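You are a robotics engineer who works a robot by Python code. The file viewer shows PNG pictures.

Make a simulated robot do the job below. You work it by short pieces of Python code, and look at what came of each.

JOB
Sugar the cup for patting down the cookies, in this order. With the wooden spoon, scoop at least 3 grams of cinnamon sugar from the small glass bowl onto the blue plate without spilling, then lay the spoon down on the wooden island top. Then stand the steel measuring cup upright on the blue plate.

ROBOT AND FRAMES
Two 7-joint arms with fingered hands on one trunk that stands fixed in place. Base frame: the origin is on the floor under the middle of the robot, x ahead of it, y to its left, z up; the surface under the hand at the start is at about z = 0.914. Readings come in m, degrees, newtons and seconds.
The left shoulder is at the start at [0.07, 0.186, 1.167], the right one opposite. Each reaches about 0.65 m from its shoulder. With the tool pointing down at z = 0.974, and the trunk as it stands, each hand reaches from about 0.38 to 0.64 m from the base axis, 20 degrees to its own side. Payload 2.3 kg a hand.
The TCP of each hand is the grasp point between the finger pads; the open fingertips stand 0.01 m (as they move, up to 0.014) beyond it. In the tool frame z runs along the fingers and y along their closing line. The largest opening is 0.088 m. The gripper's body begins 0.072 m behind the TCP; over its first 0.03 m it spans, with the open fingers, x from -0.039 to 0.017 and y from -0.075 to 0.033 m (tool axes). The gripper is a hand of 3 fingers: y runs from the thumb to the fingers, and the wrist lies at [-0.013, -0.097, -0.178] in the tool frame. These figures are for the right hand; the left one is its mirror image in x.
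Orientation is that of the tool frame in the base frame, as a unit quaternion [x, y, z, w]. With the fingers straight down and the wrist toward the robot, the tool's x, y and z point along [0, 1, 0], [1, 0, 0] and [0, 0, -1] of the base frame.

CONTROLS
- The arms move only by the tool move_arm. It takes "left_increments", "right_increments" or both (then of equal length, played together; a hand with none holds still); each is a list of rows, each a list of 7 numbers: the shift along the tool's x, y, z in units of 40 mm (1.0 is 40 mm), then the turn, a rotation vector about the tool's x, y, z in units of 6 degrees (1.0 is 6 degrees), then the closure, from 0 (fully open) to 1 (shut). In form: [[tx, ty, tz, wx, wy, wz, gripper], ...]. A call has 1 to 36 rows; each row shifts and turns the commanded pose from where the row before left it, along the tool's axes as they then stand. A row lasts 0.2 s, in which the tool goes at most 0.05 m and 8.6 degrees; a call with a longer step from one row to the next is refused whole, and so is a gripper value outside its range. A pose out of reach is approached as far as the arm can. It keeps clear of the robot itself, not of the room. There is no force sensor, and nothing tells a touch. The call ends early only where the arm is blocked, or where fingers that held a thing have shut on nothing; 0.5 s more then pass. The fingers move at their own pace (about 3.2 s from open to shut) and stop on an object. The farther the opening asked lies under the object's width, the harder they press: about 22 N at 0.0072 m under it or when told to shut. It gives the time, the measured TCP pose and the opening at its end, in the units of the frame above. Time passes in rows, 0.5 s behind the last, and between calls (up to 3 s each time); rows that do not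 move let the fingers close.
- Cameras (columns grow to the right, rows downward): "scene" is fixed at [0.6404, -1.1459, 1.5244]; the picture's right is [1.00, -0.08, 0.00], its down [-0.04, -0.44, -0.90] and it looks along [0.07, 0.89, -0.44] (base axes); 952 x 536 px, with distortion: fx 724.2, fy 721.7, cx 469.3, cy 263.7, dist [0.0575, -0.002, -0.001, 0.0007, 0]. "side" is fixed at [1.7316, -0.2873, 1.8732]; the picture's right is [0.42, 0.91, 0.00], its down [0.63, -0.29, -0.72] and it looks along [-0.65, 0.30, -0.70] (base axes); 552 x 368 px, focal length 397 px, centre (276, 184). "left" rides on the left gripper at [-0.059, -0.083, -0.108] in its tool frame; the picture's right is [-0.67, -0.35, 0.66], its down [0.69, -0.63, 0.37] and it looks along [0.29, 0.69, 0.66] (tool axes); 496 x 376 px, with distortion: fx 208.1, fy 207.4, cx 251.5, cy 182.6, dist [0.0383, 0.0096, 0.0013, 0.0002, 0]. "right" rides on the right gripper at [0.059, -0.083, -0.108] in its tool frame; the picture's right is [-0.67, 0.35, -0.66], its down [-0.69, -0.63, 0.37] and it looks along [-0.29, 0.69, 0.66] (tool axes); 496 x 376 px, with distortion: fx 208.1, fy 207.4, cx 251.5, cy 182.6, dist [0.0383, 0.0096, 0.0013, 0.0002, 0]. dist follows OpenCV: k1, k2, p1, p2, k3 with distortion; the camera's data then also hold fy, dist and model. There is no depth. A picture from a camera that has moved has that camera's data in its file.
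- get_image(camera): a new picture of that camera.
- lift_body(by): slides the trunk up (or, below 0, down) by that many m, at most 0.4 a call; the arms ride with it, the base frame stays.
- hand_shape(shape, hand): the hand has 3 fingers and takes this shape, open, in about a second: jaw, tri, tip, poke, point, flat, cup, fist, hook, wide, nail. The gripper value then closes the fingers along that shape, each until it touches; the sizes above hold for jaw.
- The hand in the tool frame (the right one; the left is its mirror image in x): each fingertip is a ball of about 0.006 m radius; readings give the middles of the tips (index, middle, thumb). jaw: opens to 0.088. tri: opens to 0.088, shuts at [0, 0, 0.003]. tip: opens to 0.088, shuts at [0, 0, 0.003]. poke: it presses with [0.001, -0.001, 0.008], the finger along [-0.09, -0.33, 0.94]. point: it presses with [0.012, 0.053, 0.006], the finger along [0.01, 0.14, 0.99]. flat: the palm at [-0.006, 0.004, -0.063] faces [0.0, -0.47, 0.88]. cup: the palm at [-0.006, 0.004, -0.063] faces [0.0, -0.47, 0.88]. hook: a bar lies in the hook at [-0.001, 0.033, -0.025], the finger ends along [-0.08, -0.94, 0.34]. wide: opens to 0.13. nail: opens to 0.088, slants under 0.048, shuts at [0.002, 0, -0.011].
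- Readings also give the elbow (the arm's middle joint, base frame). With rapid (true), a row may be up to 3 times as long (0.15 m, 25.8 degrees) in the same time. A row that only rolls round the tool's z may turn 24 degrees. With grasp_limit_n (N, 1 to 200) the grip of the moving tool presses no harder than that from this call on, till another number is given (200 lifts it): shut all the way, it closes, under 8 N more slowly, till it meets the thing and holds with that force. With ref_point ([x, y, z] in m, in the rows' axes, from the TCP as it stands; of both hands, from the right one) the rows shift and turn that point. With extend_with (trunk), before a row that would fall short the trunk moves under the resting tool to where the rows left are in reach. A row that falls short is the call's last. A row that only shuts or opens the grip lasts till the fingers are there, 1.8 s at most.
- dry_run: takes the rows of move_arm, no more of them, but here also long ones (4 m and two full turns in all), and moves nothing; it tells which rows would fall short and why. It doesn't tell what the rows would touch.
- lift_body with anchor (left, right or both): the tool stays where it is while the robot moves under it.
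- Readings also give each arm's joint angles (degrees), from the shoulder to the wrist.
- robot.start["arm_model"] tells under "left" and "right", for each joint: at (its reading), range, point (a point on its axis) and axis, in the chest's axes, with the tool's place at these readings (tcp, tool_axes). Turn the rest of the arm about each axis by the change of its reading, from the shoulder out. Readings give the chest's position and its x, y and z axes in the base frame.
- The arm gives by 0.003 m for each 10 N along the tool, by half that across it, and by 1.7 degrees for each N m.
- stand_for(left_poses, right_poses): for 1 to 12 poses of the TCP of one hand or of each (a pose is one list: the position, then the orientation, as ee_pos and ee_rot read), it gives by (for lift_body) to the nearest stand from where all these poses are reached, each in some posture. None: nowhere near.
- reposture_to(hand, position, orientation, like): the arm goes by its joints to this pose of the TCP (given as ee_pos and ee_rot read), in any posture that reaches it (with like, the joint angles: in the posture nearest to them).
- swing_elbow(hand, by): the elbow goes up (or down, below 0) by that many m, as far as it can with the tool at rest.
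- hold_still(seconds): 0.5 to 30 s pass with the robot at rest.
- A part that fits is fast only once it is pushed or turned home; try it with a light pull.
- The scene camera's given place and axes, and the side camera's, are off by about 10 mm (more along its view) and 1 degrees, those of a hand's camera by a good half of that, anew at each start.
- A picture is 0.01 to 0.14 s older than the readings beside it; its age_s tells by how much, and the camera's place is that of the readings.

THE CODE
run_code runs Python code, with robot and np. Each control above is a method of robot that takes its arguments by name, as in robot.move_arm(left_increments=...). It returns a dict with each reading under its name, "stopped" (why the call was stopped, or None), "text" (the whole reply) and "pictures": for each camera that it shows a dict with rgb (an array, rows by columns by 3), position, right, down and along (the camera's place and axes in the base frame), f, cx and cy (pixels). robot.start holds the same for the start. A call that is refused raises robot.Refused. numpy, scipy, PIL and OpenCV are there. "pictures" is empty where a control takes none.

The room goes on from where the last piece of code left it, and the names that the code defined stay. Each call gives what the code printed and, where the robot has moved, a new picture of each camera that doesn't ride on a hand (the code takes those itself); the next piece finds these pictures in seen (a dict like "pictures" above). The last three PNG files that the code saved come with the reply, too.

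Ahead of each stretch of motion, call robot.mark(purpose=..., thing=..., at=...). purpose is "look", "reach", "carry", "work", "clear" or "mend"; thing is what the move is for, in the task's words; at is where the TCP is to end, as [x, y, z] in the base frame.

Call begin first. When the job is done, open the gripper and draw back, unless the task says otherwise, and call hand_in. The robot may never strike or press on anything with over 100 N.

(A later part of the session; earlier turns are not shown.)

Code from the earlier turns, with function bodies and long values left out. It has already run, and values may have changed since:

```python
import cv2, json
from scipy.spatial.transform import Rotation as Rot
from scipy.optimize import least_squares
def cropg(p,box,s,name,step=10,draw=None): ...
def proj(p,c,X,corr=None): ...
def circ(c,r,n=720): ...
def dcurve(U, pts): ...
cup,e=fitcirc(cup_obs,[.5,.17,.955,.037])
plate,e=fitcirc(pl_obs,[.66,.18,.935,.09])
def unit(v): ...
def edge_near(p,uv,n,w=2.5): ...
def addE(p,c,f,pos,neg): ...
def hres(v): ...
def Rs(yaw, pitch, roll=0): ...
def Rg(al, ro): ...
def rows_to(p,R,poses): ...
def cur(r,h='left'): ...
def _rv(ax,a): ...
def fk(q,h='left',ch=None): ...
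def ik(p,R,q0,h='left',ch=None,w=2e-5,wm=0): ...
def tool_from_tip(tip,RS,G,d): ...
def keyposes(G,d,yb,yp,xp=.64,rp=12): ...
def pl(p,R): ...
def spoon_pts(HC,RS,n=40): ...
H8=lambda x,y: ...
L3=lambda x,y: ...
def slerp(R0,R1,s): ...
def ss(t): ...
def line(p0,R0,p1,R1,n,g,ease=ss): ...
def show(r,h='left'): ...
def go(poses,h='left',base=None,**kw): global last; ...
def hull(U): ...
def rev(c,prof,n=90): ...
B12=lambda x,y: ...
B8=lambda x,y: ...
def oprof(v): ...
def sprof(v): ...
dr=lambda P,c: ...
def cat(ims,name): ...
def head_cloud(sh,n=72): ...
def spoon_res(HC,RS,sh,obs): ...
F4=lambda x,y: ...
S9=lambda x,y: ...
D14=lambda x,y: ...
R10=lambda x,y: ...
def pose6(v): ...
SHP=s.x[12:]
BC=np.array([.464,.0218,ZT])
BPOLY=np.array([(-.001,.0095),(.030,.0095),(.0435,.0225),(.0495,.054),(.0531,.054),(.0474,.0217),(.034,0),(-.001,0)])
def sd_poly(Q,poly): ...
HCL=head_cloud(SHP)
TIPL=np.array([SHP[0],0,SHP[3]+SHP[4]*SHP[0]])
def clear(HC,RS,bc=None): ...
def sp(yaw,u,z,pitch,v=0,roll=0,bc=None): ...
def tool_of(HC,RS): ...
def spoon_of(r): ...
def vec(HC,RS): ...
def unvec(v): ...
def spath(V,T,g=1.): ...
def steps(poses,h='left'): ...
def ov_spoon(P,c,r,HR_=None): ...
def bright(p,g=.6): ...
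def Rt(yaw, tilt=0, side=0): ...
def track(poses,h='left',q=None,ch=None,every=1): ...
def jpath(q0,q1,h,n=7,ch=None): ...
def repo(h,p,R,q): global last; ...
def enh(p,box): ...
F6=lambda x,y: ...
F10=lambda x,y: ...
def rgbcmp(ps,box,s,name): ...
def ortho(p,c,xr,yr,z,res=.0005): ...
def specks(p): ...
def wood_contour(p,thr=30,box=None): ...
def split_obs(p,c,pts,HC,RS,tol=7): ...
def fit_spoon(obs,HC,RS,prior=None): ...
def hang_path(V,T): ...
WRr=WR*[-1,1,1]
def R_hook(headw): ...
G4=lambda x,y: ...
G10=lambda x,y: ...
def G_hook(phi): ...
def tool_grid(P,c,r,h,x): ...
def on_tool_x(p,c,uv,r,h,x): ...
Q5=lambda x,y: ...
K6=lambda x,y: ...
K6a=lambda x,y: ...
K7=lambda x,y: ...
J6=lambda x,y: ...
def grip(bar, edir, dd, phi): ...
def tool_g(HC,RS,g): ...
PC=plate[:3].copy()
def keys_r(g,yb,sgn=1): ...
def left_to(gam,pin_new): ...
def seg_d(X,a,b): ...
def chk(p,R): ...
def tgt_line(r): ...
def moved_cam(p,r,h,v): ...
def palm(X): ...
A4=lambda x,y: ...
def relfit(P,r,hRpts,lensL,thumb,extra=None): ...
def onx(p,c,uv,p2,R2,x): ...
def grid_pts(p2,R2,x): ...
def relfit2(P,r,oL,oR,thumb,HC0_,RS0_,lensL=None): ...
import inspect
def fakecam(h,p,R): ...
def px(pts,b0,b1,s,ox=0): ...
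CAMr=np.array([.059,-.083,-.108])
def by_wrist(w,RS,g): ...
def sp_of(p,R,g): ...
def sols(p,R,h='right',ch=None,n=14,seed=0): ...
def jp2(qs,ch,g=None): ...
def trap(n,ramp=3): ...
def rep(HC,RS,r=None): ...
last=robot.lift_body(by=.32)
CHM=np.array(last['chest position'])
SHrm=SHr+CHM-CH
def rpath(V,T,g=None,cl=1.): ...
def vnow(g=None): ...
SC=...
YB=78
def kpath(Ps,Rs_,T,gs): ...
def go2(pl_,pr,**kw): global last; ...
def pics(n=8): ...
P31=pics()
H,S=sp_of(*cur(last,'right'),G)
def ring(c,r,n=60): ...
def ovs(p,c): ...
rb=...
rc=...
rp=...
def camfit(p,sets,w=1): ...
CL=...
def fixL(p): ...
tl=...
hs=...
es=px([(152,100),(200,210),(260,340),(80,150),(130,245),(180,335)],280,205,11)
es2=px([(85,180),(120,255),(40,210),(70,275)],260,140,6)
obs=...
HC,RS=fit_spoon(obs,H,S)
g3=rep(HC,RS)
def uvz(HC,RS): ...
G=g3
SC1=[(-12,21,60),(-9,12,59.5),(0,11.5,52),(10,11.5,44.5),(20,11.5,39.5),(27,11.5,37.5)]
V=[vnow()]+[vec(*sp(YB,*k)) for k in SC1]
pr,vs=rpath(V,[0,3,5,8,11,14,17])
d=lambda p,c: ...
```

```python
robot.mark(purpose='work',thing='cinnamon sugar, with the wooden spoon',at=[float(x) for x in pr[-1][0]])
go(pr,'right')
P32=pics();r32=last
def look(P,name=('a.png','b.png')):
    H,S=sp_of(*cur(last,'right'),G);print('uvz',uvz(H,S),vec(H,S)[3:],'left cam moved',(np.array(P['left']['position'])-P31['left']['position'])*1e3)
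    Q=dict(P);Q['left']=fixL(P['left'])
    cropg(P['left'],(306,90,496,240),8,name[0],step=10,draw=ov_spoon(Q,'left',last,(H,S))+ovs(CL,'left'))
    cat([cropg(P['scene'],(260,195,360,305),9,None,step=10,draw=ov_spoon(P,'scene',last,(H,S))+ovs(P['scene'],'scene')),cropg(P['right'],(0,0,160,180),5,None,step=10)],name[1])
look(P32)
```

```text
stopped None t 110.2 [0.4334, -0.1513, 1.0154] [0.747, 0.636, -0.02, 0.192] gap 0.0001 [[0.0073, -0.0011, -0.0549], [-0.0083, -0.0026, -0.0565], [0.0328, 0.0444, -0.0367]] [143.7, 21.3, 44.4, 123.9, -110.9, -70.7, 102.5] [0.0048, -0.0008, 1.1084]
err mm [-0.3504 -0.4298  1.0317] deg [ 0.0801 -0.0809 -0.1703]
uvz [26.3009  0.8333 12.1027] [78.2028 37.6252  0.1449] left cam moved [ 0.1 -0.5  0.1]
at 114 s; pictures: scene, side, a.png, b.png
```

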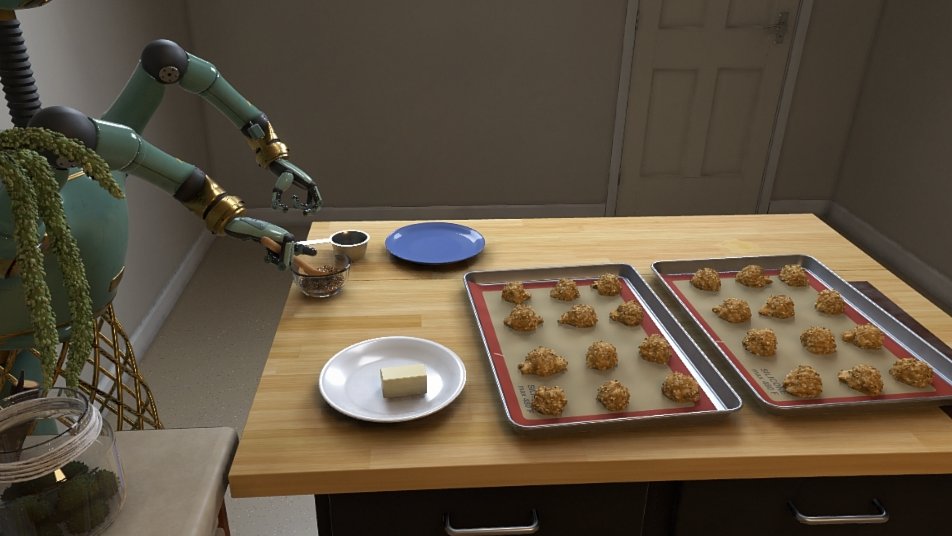

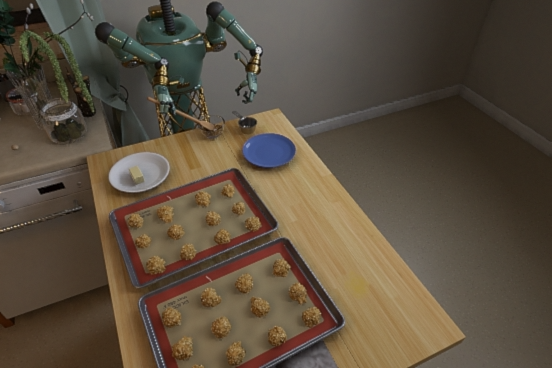

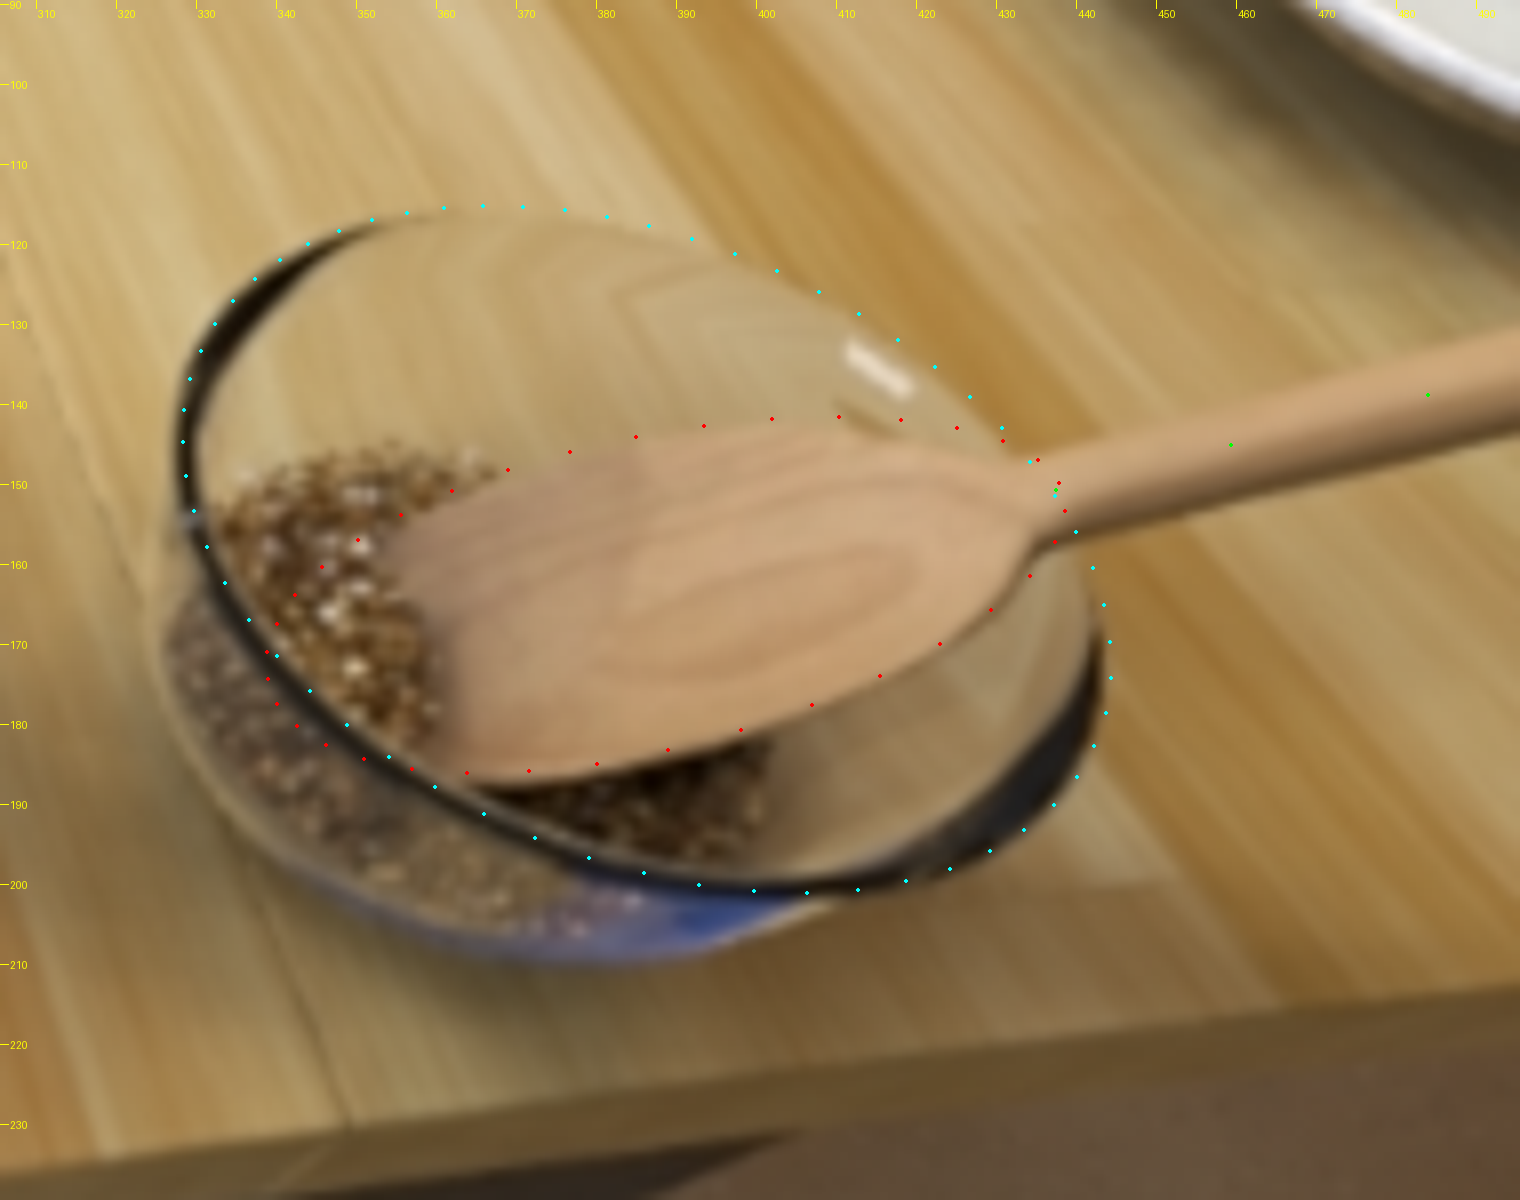

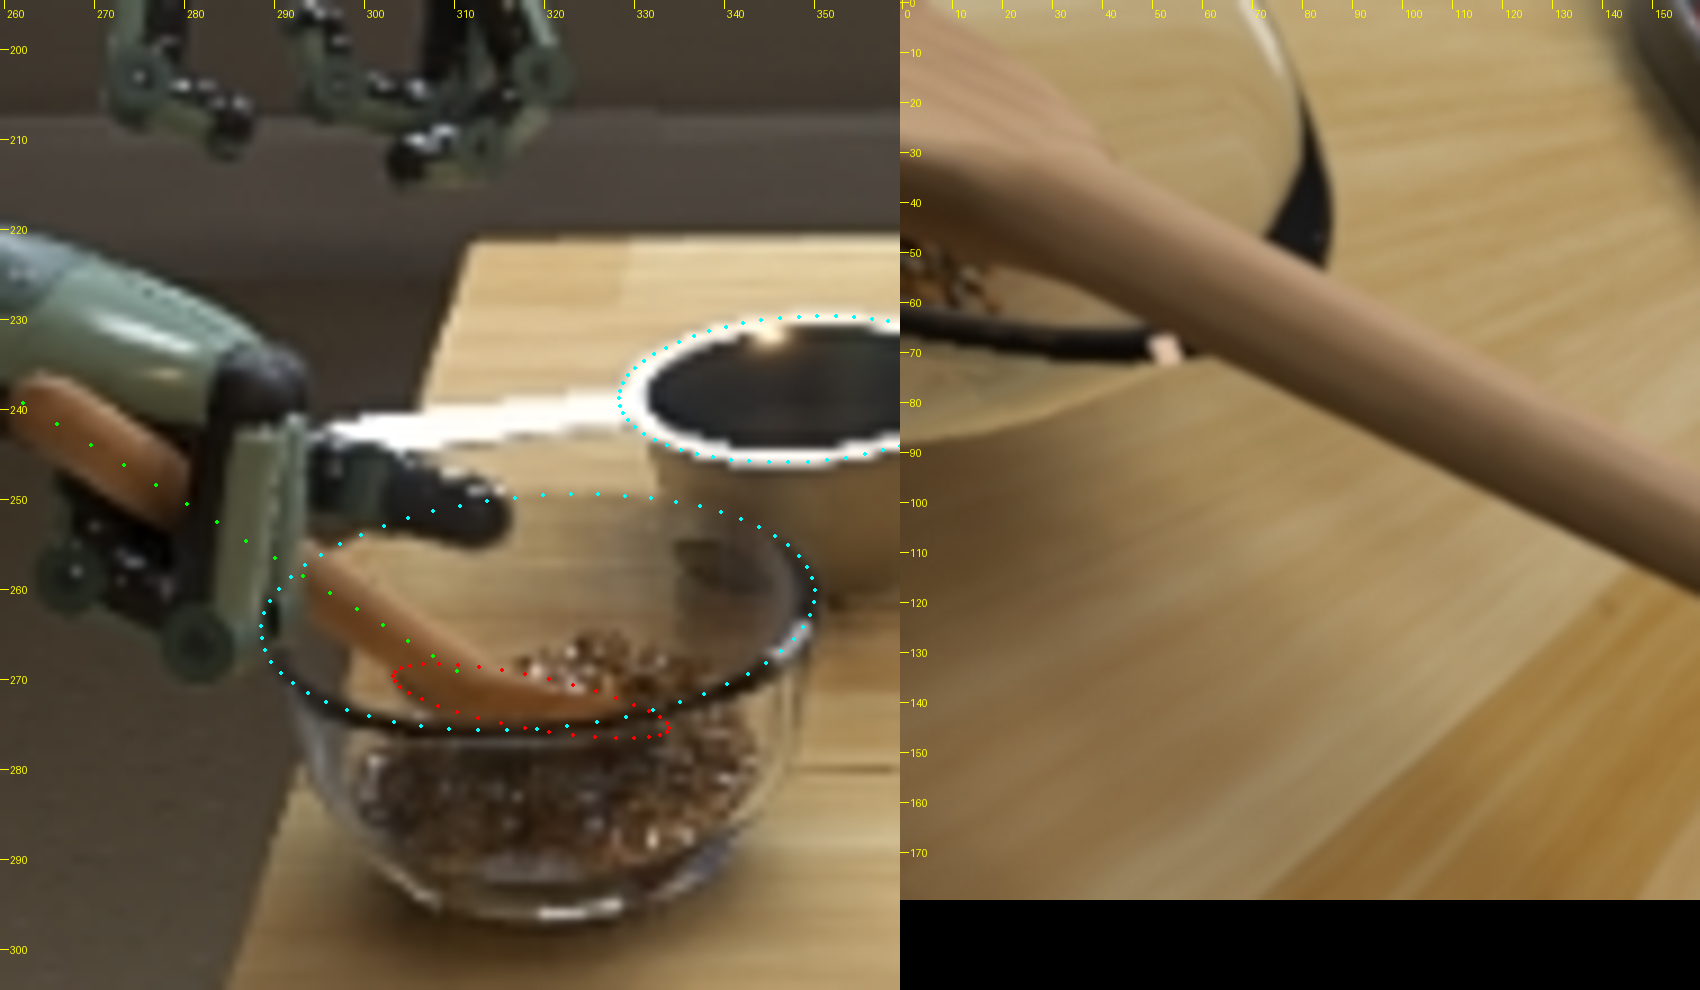

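```python
H,S=sp_of(*cur(last,'right'),G)
tl=px([(510,472),(600,449),(700,431),(800,424),(900,433),(970,450),(470,781),(560,777),(680,752),(800,711),(900,665),(980,610),(1020,560)],306,90,8)+[.45,0]
el=px([(1150,425),(1300,384),(1480,335),(1150,523),(1300,488),(1480,446)],306,90,8)+[.45,0]
es=px([(110,402),(170,443),(60,460),(130,508),(370,566),(450,627),(340,630)],260,195,9)
obs=[('top',CL,'left',tl),('handle',CL,'left',el),('handle',P32['scene'],'scene',es)]
HC,RS=fit_spoon(obs,H,S,prior=lambda a,b:(a-H)/.004)
g4=rep(HC,RS);print(uvz(HC,RS),np.array(clear(HC,RS))*1e3)
import time
```

```text
rms 0.3063269553725518
HC [0.4604 0.0151 0.9501] ypr [77.1838 38.209  -0.9769] hc tool [ 0.1799 -0.0107  0.0142] dir [ 0.925  -0.0844  0.3705] phi -59.55720437104112 wrist [-0.2421  0.1302  0.0765] bar [ 0.      0.0057 -0.0578]
[28.9967  1.7237 11.2636] [1.1084 6.2178]
at 114 s; pictures: none, as the robot has not moved
```

```python
G=g4
SC2=[(32.5,13.5,33.5),(36.3,17,30.3),(41.3,22.5,26),(43.3,30,21.3),(44.7,40,15.3),(45.7,50,9.2),(44,60,3.5),(39,74,-3)]
V=[vnow()]+[vec(*sp(YB,*k)) for k in SC2]
pr,vs=rpath(V,[0,3,5,7,9,11,13,15,19])
print(steps(pr,'right'))
for v in vs: print(np.round(uvz(*unvec(v)),1),np.round(v[3:],1),np.round(np.array(clear(*unvec(v)))*1e3,1))
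KN=np.array([[-.01,.045,-.06],[.007,.042,-.06],[.033,.051,-.037],[0,.022,-.022],[0,0,-.025],[0,-.012,-.04]])
print('hand low',(pr[-1][0]+KN@pr[-1][1].T)[:,2].min())
track(pr,'right',ch=CHM,every=6)
robot.mark(purpose='work',thing='cinnamon sugar, with the wooden spoon',at=[float(x) for x in pr[-1][0]])
go(pr,'right');print(last['right_elbow'])
P33=pics();r33=last
look(P33)
```

```text
(array([3. , 6.5, 6.2, 4.2, 4.2, 5.3, 5.6, 5.2, 5.4, 6.4, 6.9, 7. , 6.9, 6.7, 5.4, 3.9, 3.4, 2.4, 0.9]), array([0.9, 2. , 1.9, 1.5, 1.7, 2. , 2.3, 2.3, 2.4, 2.9, 3.1, 3.1, 3. , 3.1, 2.6, 2.2, 2.1, 1.6, 0.6]))
[29.6  1.3 11.6] [77.4 37.3 -0.7] [1.4 5.5]
[31.   0.5 12.4] [77.8 35.4 -0.3] [1.3 4. ]
[32.5  0.  13.5] [78.  33.5  0. ] [1.  2.7]
[34.2 -0.1 15. ] [78. 32. -0.] [0.8 2.5]
[36.3  0.  17. ] [78.  30.3 -0. ] [0.8 2.6]
[39.   0.  19.5] [78.  28.3  0. ] [0.7 2.8]
[41.3  0.  22.5] [78. 26.  0.] [1.2 2.7]
[42.5  0.  26. ] [78.  23.7  0. ] [1.7 2.6]
[43.3  0.  30. ] [78.  21.3  0. ] [1.6 2.6]
[44.1  0.  34.8] [78.  18.4 -0. ] [1.8 2.6]
[44.7  0.  40. ] [78.  15.3 -0. ] [2.1 2.6]
[45.3  0.  45. ] [78.  12.2  0. ] [2.4 2.5]
[45.7 -0.  50. ] [78.   9.2  0. ] [3.  2.5]
[45.1  0.  55.2] [78.   6.1  0. ] [4.5 2.6]
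[44.  0. 60.] [78.   3.5  0. ] [7.6 2.9]
[42.7  0.  64.6] [78.   1.3 -0. ] [11.9  3.9]
[41.  -0.  69.1] [78.  -0.8 -0. ] [16.6  5. ]
[39.6  0.  72.6] [78.  -2.4 -0. ] [20.3  6. ]
[39. -0. 74.] [78. -3. -0.] [21.8  6.4]
hand low 0.9428832607154671
0 [ 143.   22.   44.  123. -112.  -69.  102.] 0.0 [ 0.4341 -0.1522  1.0126] elbow [ 0.2148 -0.2572  1.2698] wrist [ 0.3007 -0.0996  1.1562]
6 [ 137.   31.   41.  128. -125.  -65.  113.] 0.0 [ 0.4366 -0.1539  0.9812] elbow [ 0.2207 -0.2896  1.2451] wrist [ 0.2985 -0.1303  1.128 ]
12 [ 127.   44.   39.  132. -148.  -60.  128.] 0.0 [ 0.4368 -0.1528  0.9436] elbow [ 0.2193 -0.3355  1.1961] wrist [ 0.2899 -0.1705  1.0825]
18 [ 108.   58.   51.  131. -163.  -57.  129.] 0.0005 [ 0.4374 -0.15    0.9211] elbow [ 0.2034 -0.3705  1.1356] wrist [ 0.285  -0.1953  1.0474]
stopped None t 118.8 [0.4379, -0.1499, 0.9208] [0.764, 0.592, 0.254, -0.036] gap 0.0001 [[0.0073, -0.0011, -0.0549], [-0.0083, -0.0026, -0.0565], [0.0328, 0.0444, -0.0367]] [107.8, 58.9, 51.4, 132.9, -164.2, -57.7, 129.5] [0.0046, -0.0005, 1.1064]
err mm [ 0.4732  0.1258 -0.3291] deg [-0.0508  0.2107  0.0213]
[0.2051, -0.3706, 1.1344]
uvz [38.9696 -0.3258 74.4389] [78.0145 -3.2097 -0.0577] left cam moved [ 1.3 -1.6  1.7]
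at 120 s; pictures: scene, side, a.png, b.png
```

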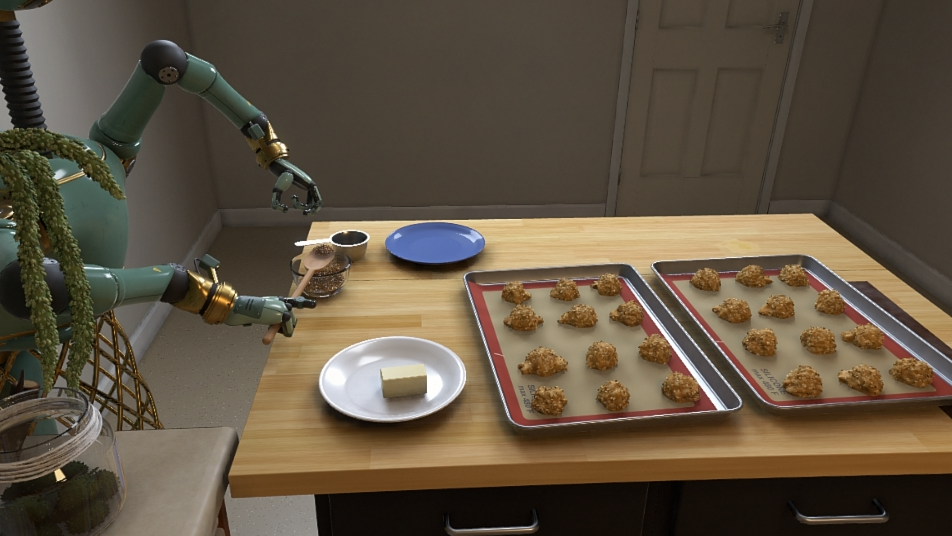

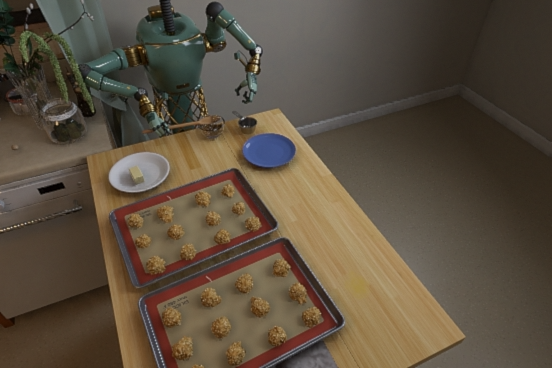

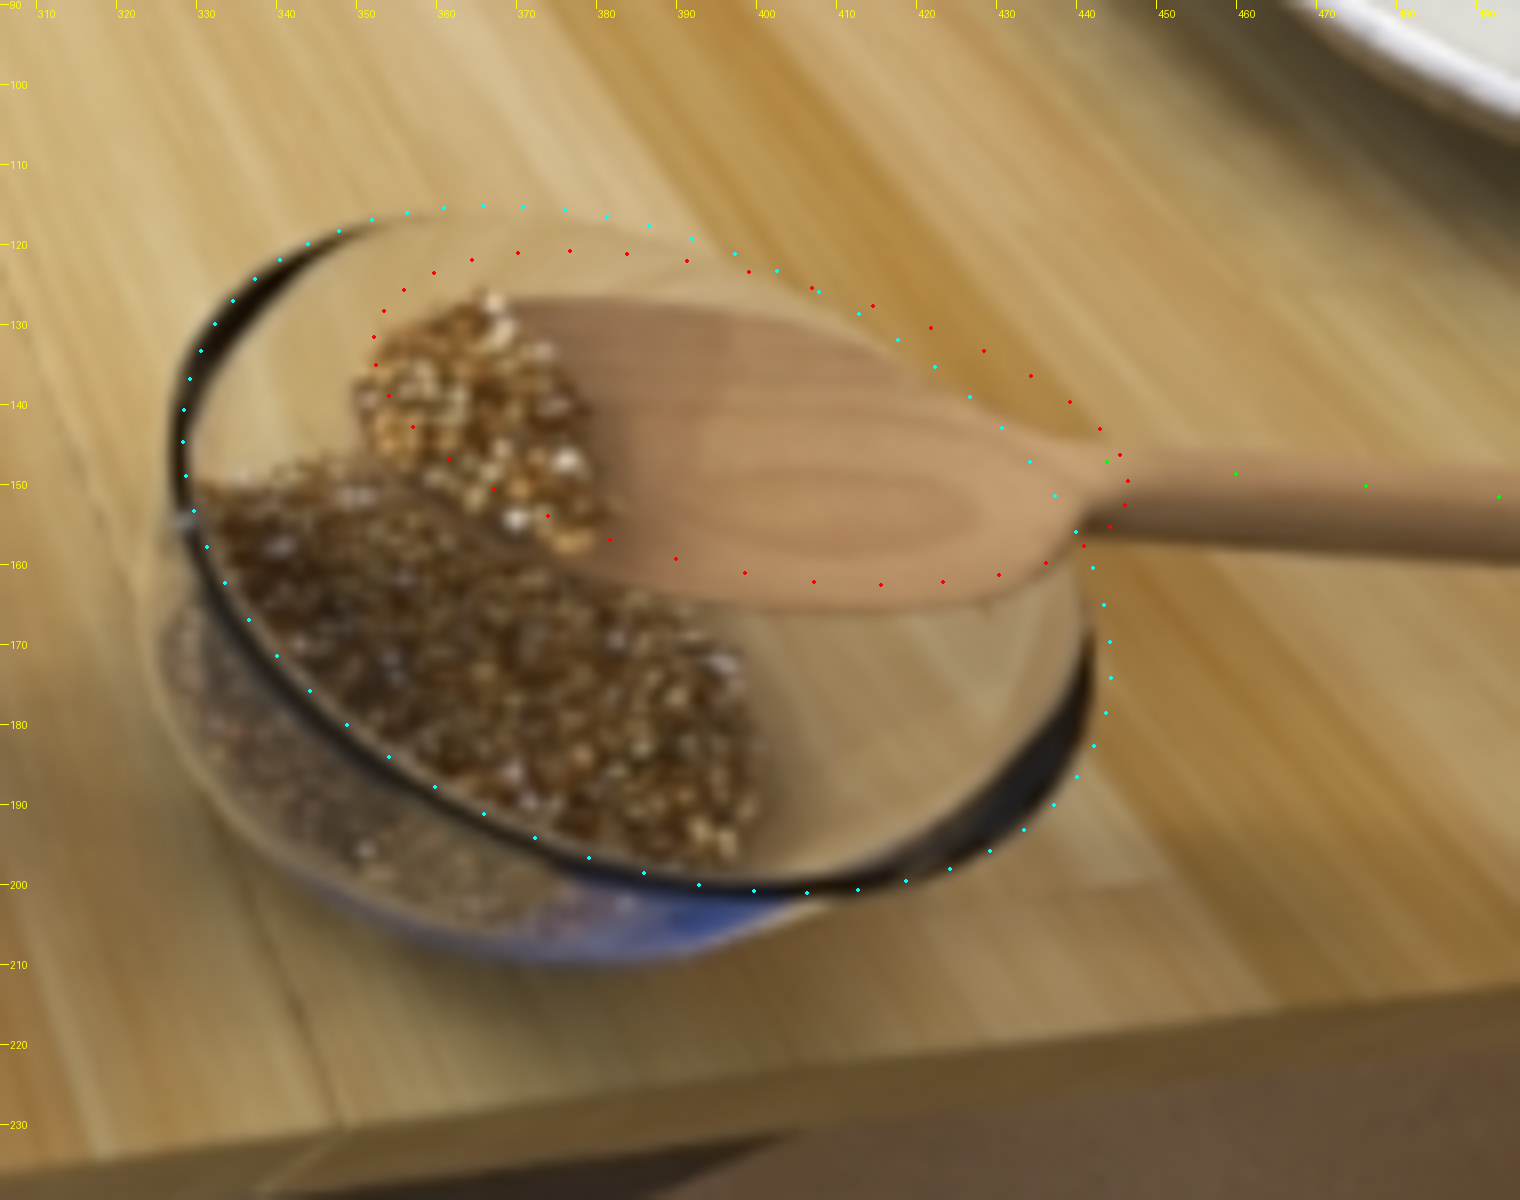

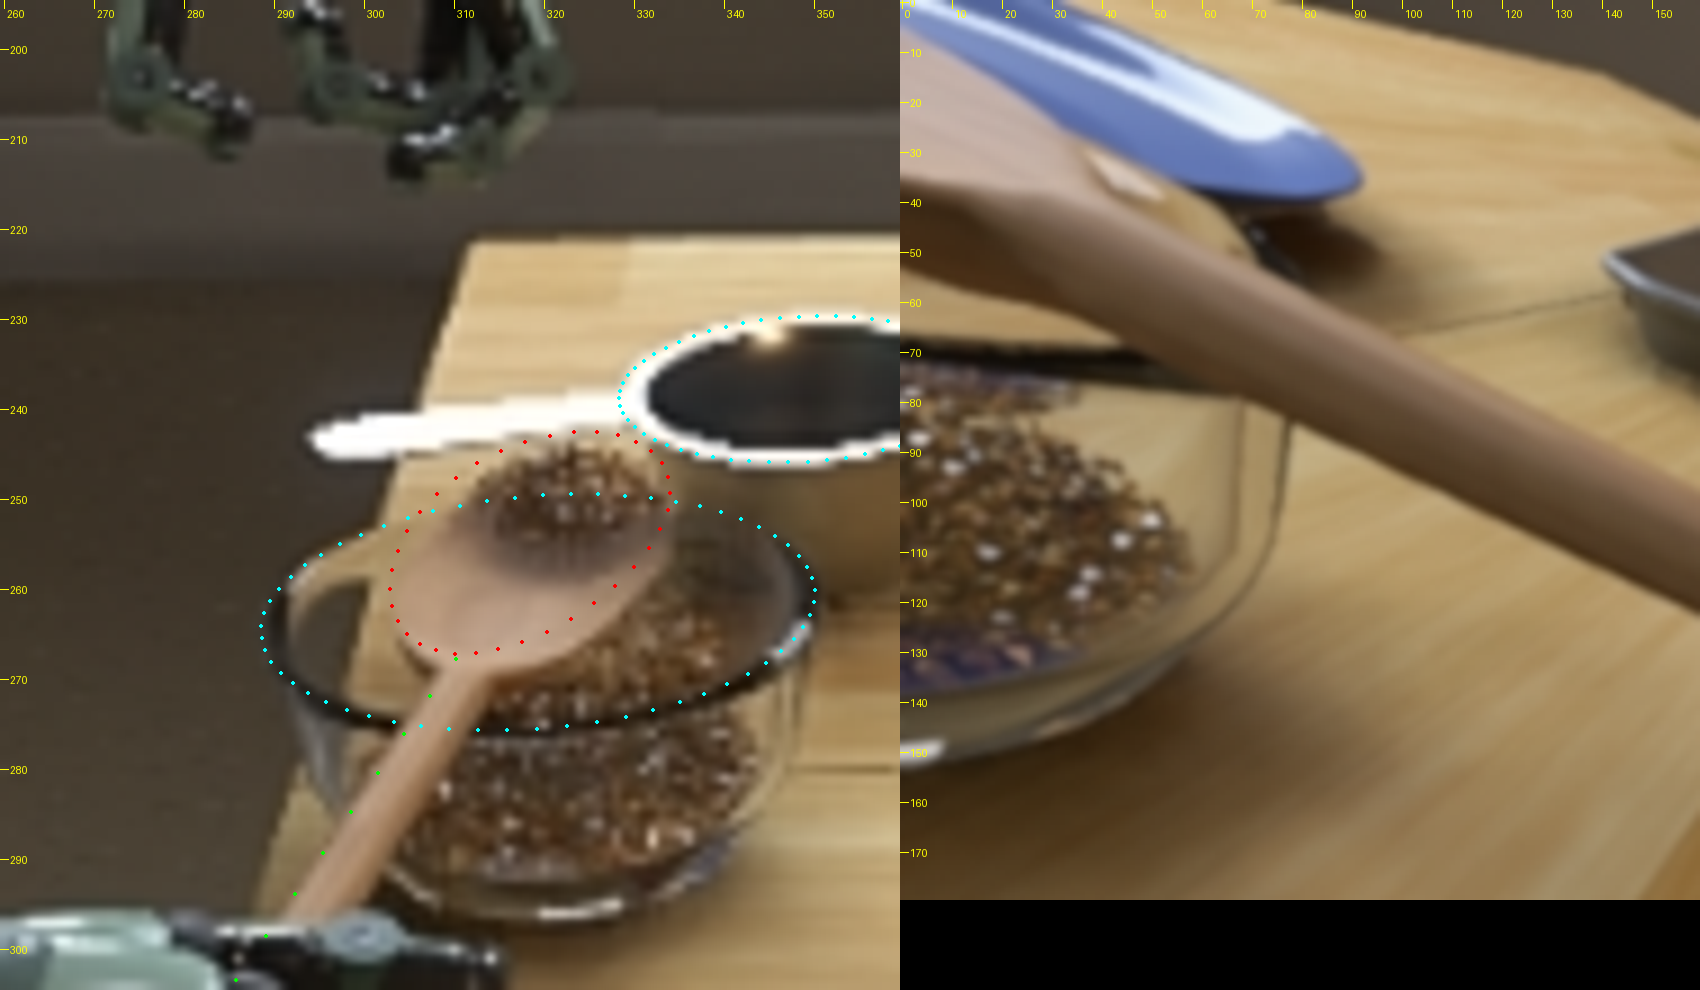

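```python
def shift(Pa,Pb,box=(420,20,496,100)):
    a=cv2.cvtColor(Pa['rgb'],cv2.COLOR_RGB2GRAY).astype(np.float32)[box[1]:box[3],box[0]:box[2]];b=cv2.cvtColor(Pb['rgb'],cv2.COLOR_RGB2GRAY).astype(np.float32)[box[1]:box[3],box[0]:box[2]]
    w=np.eye(2,3,dtype=np.float32);cv2.findTransformECC(a,b,w,cv2.MOTION_TRANSLATION);return w[:,2]
for b in[(280,0,480,60),(300,215,496,250),(150,20,290,125)]:print(shift(P31['left'],P32['left'],b),shift(P31['left'],P33['left'],b))
sh=shift(P31['left'],P33['left'],(280,0,480,60))
H,S=sp_of(*cur(last,'right'),G)
tl=px([(540,298),(640,298),(740,310),(830,335),(900,368),(970,405),(540,563),(620,588),(720,607),(840,615),(950,608),(1020,585),(1065,548),(385,465)],306,90,8)-sh
el=px([(1200,447),(1350,458),(1480,467),(1150,541),(1300,551),(1480,565)],306,90,8)-sh
hs=px([(392,600),(402,560),(430,520),(462,492),(665,490),(673,530),(660,575),(625,615),(570,655),(520,675),(410,660)],260,195,9)
es=px([(410,720),(360,802),(305,895),(465,725),(415,812),(362,905)],260,195,9)
obs=[('top',CL,'left',tl),('handle',CL,'left',el),('handle',P33['scene'],'scene',es),('head',P33['scene'],'scene',hs)]
HC,RS=fit_spoon(obs,H,S,prior=lambda a,b:(a-H)/.006)
g5=rep(HC,RS);print(uvz(HC,RS),np.array(clear(HC,RS))*1e3)
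im=P33['left']['rgb'].astype(float);m=im[60:100,190:240].mean((0,1))
e=np.clip((im-m)*9+128,0,255).astype(np.uint8)
dd=[(proj(P33['left'],'left',ring([PC[0],PC[1],z],.052,30)),c) for z,c in((.918,(255,0,0)),(.926,(0,255,0)))]
cropg(e,(136,30,290,125),9,'a.png',draw=dd)
cat([cropg(P33['left'],(340,115,400,170),14,None,step=5),cropg(P33['scene'],(298,236,340,272),20,None,step=5)],'b.png')
```

```text
[-0.3192  0.0004] [-0.6573 -0.0606]
[-0.4299  0.1293] [-1.4388  0.5153]
[-0.338   0.1829] [-0.782   0.2915]
rms 0.3922648913367844
HC [0.463  0.018  0.9777] ypr [79.8717 -3.2628  0.6909] hc tool [ 0.1776 -0.0126  0.019 ] dir [ 0.9255 -0.1154  0.3609] phi -59.925848878462865 wrist [-0.2374  0.1387  0.0803] bar [ 0.      0.0095 -0.0503]
[38.9811  1.5566 68.8982] [17.5169  0.8749]
at 120 s; pictures: a.png, b.png
```

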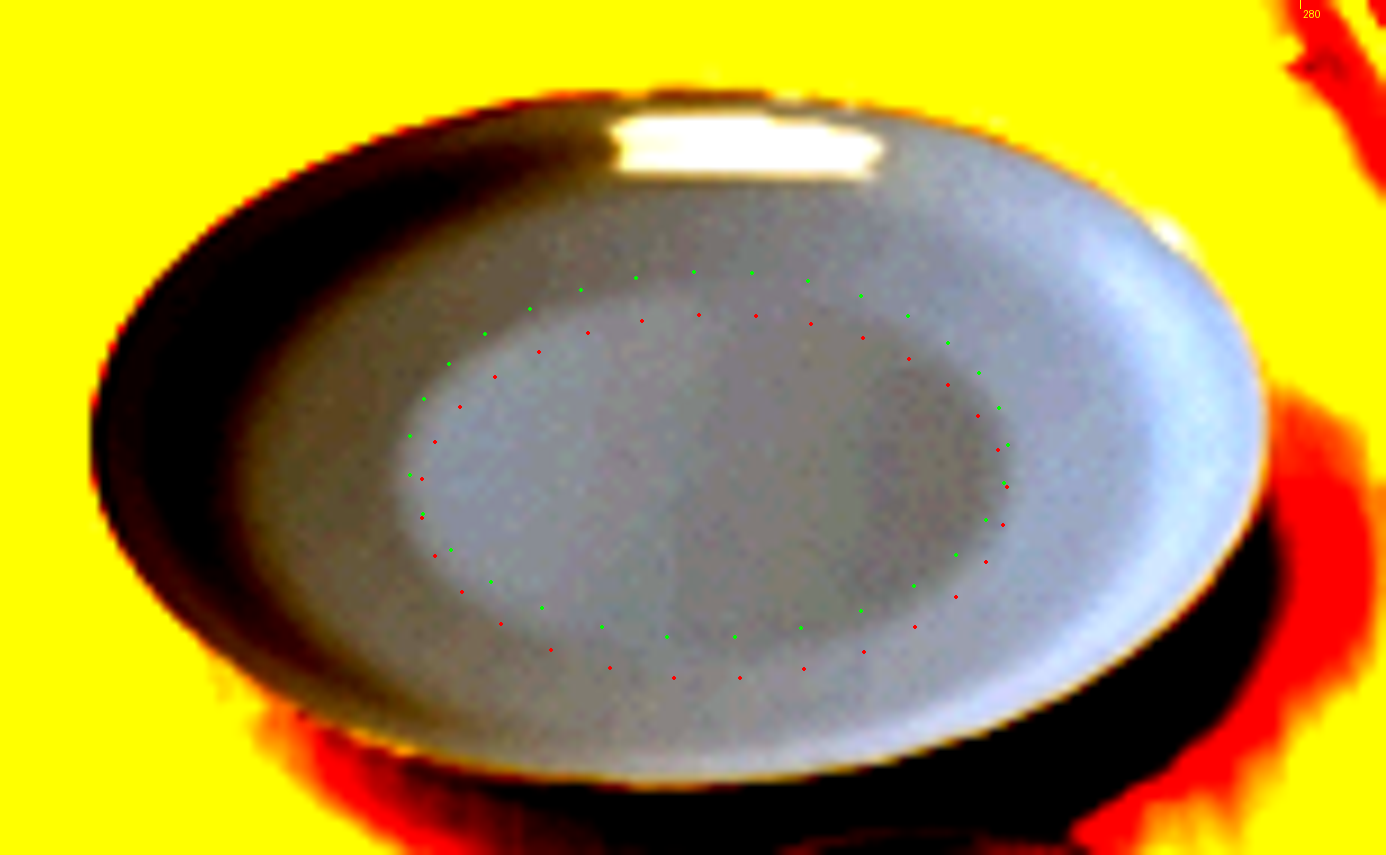

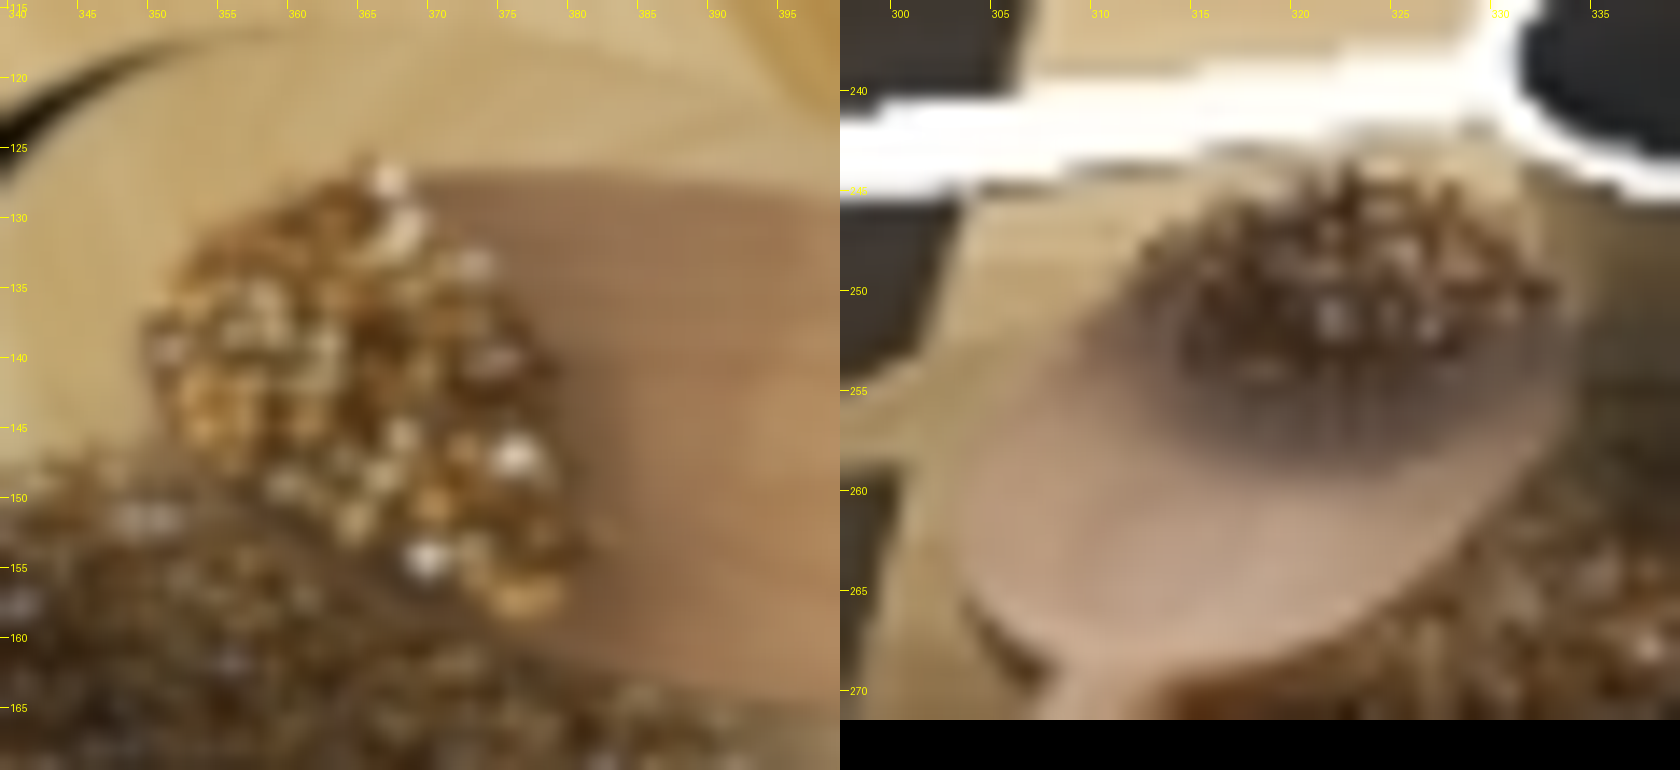

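```python
G=g5
ax_=unit(np.array([0,.035,-.06])-WRr)
HS=[(WRr,.037),(WRr+.035*ax_,.036),(WRr+.07*ax_,.033),(WRr+.10*ax_,.028),(WRr+.13*ax_,.026),(WRr+.155*ax_,.022),(CAMr,.02),(np.array([.035,0,-.07]),.014)]+[(k,.006) for k in KN]
def cyl_d(X,c,r,top):
    dr=np.hypot(X[0]-c[0],X[1]-c[1])-r;dz=X[2]-top
    return np.hypot(max(dr,0),max(dz,0)) if (dr>0 or dz>0) else max(dr,dz)
def hand_clear(p,R,g=None):
    H,S=sp_of(p,R,g or G)
    pts=[(p+R@c,r) for c,r in HS]+[(H-d*S[:,0],.0065) for d in np.linspace(.05,.255,14)]
    head=H+HCL@S.T;rr=np.hypot(*(head[:,:2]-PC[:2]).T)
    pz=np.interp(rr,[0,.054,.08,.1,.101],[.9225,.9225,.926,.9346,.915])
    return np.round(1e3*np.array([min(cyl_d(X,BC,.053,.969)-r for X,r in pts),min(cyl_d(X,cup,.04,.955)-r for X,r in pts),min(X[2]-r-.915 for X,r in pts),min(cyl_d(X,PC,.1,.9346)-r for X,r in pts),(head[:,2]-pz).min()]))
v0=vnow();print(v0)
def carry_keys(v0,tx=.678,ty=.152,tz=.935):
    return [v0,[v0[0]+.004,v0[1]+.001,v0[2]+.011,79,-5,0],[tx-.012,ty-.006,.993,75,-5,0],[tx,ty,tz+.022,74,4,0],[tx,ty,tz+.006,73,14,-3],[tx,ty,tz+.001,71,29,-22],[tx,ty,tz+.002,68,46,-50]]
pr,vs=rpath(carry_keys(v0),[0,3,16,20,23,28,35])
print(steps(pr,'right'))
for (p,R,_),v in zip(pr,vs): print(np.round(v,3),'bowl,cup,top,plate,head',hand_clear(p,R),round(np.linalg.norm(p+R@WRr-SHrm),3))
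track(pr,'right',ch=CHM,every=4)
print(robot.dry_run(right_increments=rows_to(*cur(last,'right'),pr))['text'])
```

```text
[ 0.4706  0.0603  0.9839 79.8717 -3.2628  0.6909]
(array([ 1.4,  2.7,  1.9,  4.1,  9.2, 13.4, 16.7, 19.2, 20.7, 21.4, 21.2, 20.1, 18.1, 15.2, 11.5,  6.9,  3.7,  3.1,  1.7,  2.3,  5.5,  7.9,  9.9, 10.9, 11.5,
       12. , 12.2, 12.2, 13.3, 15. , 15.4, 14.5, 12.2,  8.4,  3.1]), array([0.5, 1. , 0.6, 0.3, 0.3, 0.3, 0.3, 0.3, 0.3, 0.3, 0.3, 0.3, 0.3, 0.3, 0.3, 0.3, 0.9, 2.3, 2.9, 2.9, 3.1, 3.7, 3.7, 3.9, 4.7, 5.2, 5.3, 4.9, 5.1, 5.8,
       5.9, 5.5, 4.6, 3.2, 1.2]))
[ 0.471  0.06   0.987 79.712 -3.713  0.512] bowl,cup,top,plate,head [  2. 151.  23. 199.  58.] 0.223
[ 0.473  0.061  0.992 79.358 -4.55   0.179] bowl,cup,top,plate,head [  5. 151.  25. 198.  62.] 0.222
[ 0.475  0.061  0.995 79.    -5.     0.   ] bowl,cup,top,plate,head [  8. 150.  26. 197.  65.] 0.222
[ 0.479  0.063  0.995 78.699 -5.     0.   ] bowl,cup,top,plate,head [  8. 147.  26. 193.  65.] 0.225
[ 0.489  0.067  0.995 78.39  -5.     0.   ] bowl,cup,top,plate,head [  8. 142.  26. 184.  65.] 0.233
[ 0.502  0.072  0.995 78.076 -5.     0.   ] bowl,cup,top,plate,head [  7. 135.  26. 172.  65.] 0.245
[ 0.518  0.08   0.995 77.758 -5.     0.   ] bowl,cup,top,plate,head [  7. 126.  26. 157.  65.] 0.259
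[ 0.536  0.088  0.995 77.438 -5.     0.   ] bowl,cup,top,plate,head [  8. 119.  26. 140.  65.] 0.277
[ 0.556  0.096  0.995 77.117 -5.     0.   ] bowl,cup,top,plate,head [ 18. 113.  25. 122.  64.] 0.295
[ 0.577  0.105  0.994 76.798 -5.     0.   ] bowl,cup,top,plate,head [ 33. 110.  25. 104.  64.] 0.315
[ 0.597  0.115  0.994 76.481 -5.     0.   ] bowl,cup,top,plate,head [ 37. 109.  25.  88.  58.] 0.335
[ 0.616  0.123  0.994 76.169 -5.     0.   ] bowl,cup,top,plate,head [ 34. 112.  25.  73.  49.] 0.354
[ 0.633  0.131  0.994 75.863 -5.     0.   ] bowl,cup,top,plate,head [ 34. 116.  25.  62.  46.] 0.371
[ 0.648  0.138  0.994 75.565 -5.     0.   ] bowl,cup,top,plate,head [ 33. 121.  24.  54.  44.] 0.386
[ 0.659  0.143  0.993 75.277 -5.     0.   ] bowl,cup,top,plate,head [ 33. 126.  24.  49.  44.] 0.397
[ 0.666  0.146  0.993 75.    -5.     0.   ] bowl,cup,top,plate,head [ 33. 129.  24.  46.  45.] 0.403
[ 0.67   0.148  0.988 74.745 -4.102  0.   ] bowl,cup,top,plate,head [ 32. 126.  23.  42.  42.] 0.408
[ 0.674  0.15   0.978 74.508 -1.856  0.   ] bowl,cup,top,plate,head [ 30. 121.  21.  35.  34.] 0.412
[ 0.677  0.151  0.966 74.267  1.068  0.   ] bowl,cup,top,plate,head [ 28. 117.  21.  28.  26.] 0.416
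[ 0.678  0.152  0.957 74.     4.     0.   ] bowl,cup,top,plate,head [ 28. 114.  23.  24.  21.] 0.418
[ 0.678  0.152  0.95  73.693  7.093 -0.442] bowl,cup,top,plate,head [ 30. 111.  29.  23.  18.] 0.419
[ 0.678  0.152  0.944 73.356 10.6   -1.551] bowl,cup,top,plate,head [ 33. 109.  36.  22.  17.] 0.42
[ 0.678  0.152  0.941 73.    14.    -3.   ] bowl,cup,top,plate,head [ 37. 107.  38.  23.  16.] 0.42
[ 0.678  0.152  0.939 72.627 17.158 -5.32 ] bowl,cup,top,plate,head [ 41. 105.  42.  26.  15.] 0.421
[ 0.678  0.152  0.938 72.234 20.268 -8.907] bowl,cup,top,plate,head [ 42. 102.  45.  28.  14.] 0.42
[  0.678   0.152   0.937  71.828  23.298 -13.235] bowl,cup,top,plate,head [42. 99. 49. 31. 13.] 0.419
[  0.678   0.152   0.936  71.415  26.219 -17.775] bowl,cup,top,plate,head [42. 97. 53. 34. 12.] 0.418
[  0.678   0.152   0.936  71.     29.    -22.   ] bowl,cup,top,plate,head [42. 95. 57. 38. 11.] 0.417
[  0.678   0.152   0.936  70.53   31.925 -26.41 ] bowl,cup,top,plate,head [43. 95. 61. 42. 11.] 0.417
[  0.678   0.152   0.936  69.984  35.125 -31.522] bowl,cup,top,plate,head [44. 95. 66. 46. 11.] 0.417
[  0.678   0.152   0.936  69.415  38.336 -36.833] bowl,cup,top,plate,head [45. 95. 70. 51. 11.] 0.417
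[  0.678   0.152   0.937  68.877  41.293 -41.839] bowl,cup,top,plate,head [46. 97. 75. 55. 11.] 0.418
[  0.678   0.152   0.937  68.426  43.732 -46.038] bowl,cup,top,plate,head [48. 98. 78. 58. 11.] 0.419
[  0.678   0.152   0.937  68.116  45.389 -48.926] bowl,cup,top,plate,head [ 49. 100.  80.  61.  11.] 0.42
[  0.678   0.152   0.937  68.     46.    -50.   ] bowl,cup,top,plate,head [ 50. 100.  81.  61.  11.] 0.421
0 [ 104.   60.   56.  131. -163.  -57.  127.] 0.0005 [ 0.4381 -0.1492  0.922 ] elbow [ 0.2006 -0.3737  1.1258] wrist [ 0.2847 -0.1954  1.0468]
4 [  97.   58.   65.  129. -162.  -60.  125.] 0.0 [ 0.4515 -0.1406  0.9254] elbow [ 0.2092 -0.3684  1.1126] wrist [ 0.2951 -0.1856  1.0467]
8 [  95.   42.   68.  108. -156.  -55.  124.] 0.0 [ 0.5145 -0.1101  0.9251] elbow [ 0.2532 -0.324   1.1145] wrist [ 0.3571 -0.1517  1.0464]
12 [  93.   24.   70.   78. -146.  -45.  117.] 0.0001 [ 0.5871 -0.0746  0.9244] elbow [ 0.2878 -0.2586  1.1087] wrist [ 0.4288 -0.1128  1.0456]
16 [  91.   13.   70.   58. -138.  -40.  109.] 0.0 [ 0.6199 -0.0575  0.9223] elbow [ 0.2978 -0.2142  1.1005] wrist [ 0.4614 -0.0907  1.0447]
20 [  92.    6.   68.   50. -130.  -47.   96.] 0.0 [ 0.6216 -0.0612  0.9266] elbow [ 0.2996 -0.1867  1.1076] wrist [ 0.4687 -0.0672  1.0598]
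24 [  98.   -0.   64.   48. -132.  -55.   90.] 0.0 [ 0.6236 -0.0612  0.9664] elbow [ 0.2977 -0.1641  1.1272] wrist [ 0.4616 -0.0354  1.086 ]
28 [ 102.   -4.   57.   51. -143.  -57.   90.] 0.0 [ 0.6352 -0.0514  1.0136] elbow [ 0.2944 -0.1512  1.141 ] wrist [ 0.4506 -0.0164  1.0903]
32 [ 105.   -7.   50.   49. -155.  -51.   88.] 0.0 [ 0.6502 -0.0281  1.0633] elbow [ 0.2908 -0.1402  1.1503] wrist [ 0.4507 -0.0109  1.097 ]
34 [ 105.   -8.   49.   48. -157.  -48.   87.] 0.0 [ 0.6535 -0.022   1.0725] elbow [ 0.2902 -0.1381  1.1513] wrist [ 0.4525 -0.0114  1.0992]
every row is in reach
right fingertips at the last pose, as now bent (base frame): [[0.609, 0.003, 1.096], [0.606, -0.01, 1.104], [0.651, 0.036, 1.106]]
at 120 s; pictures: scene, side
```

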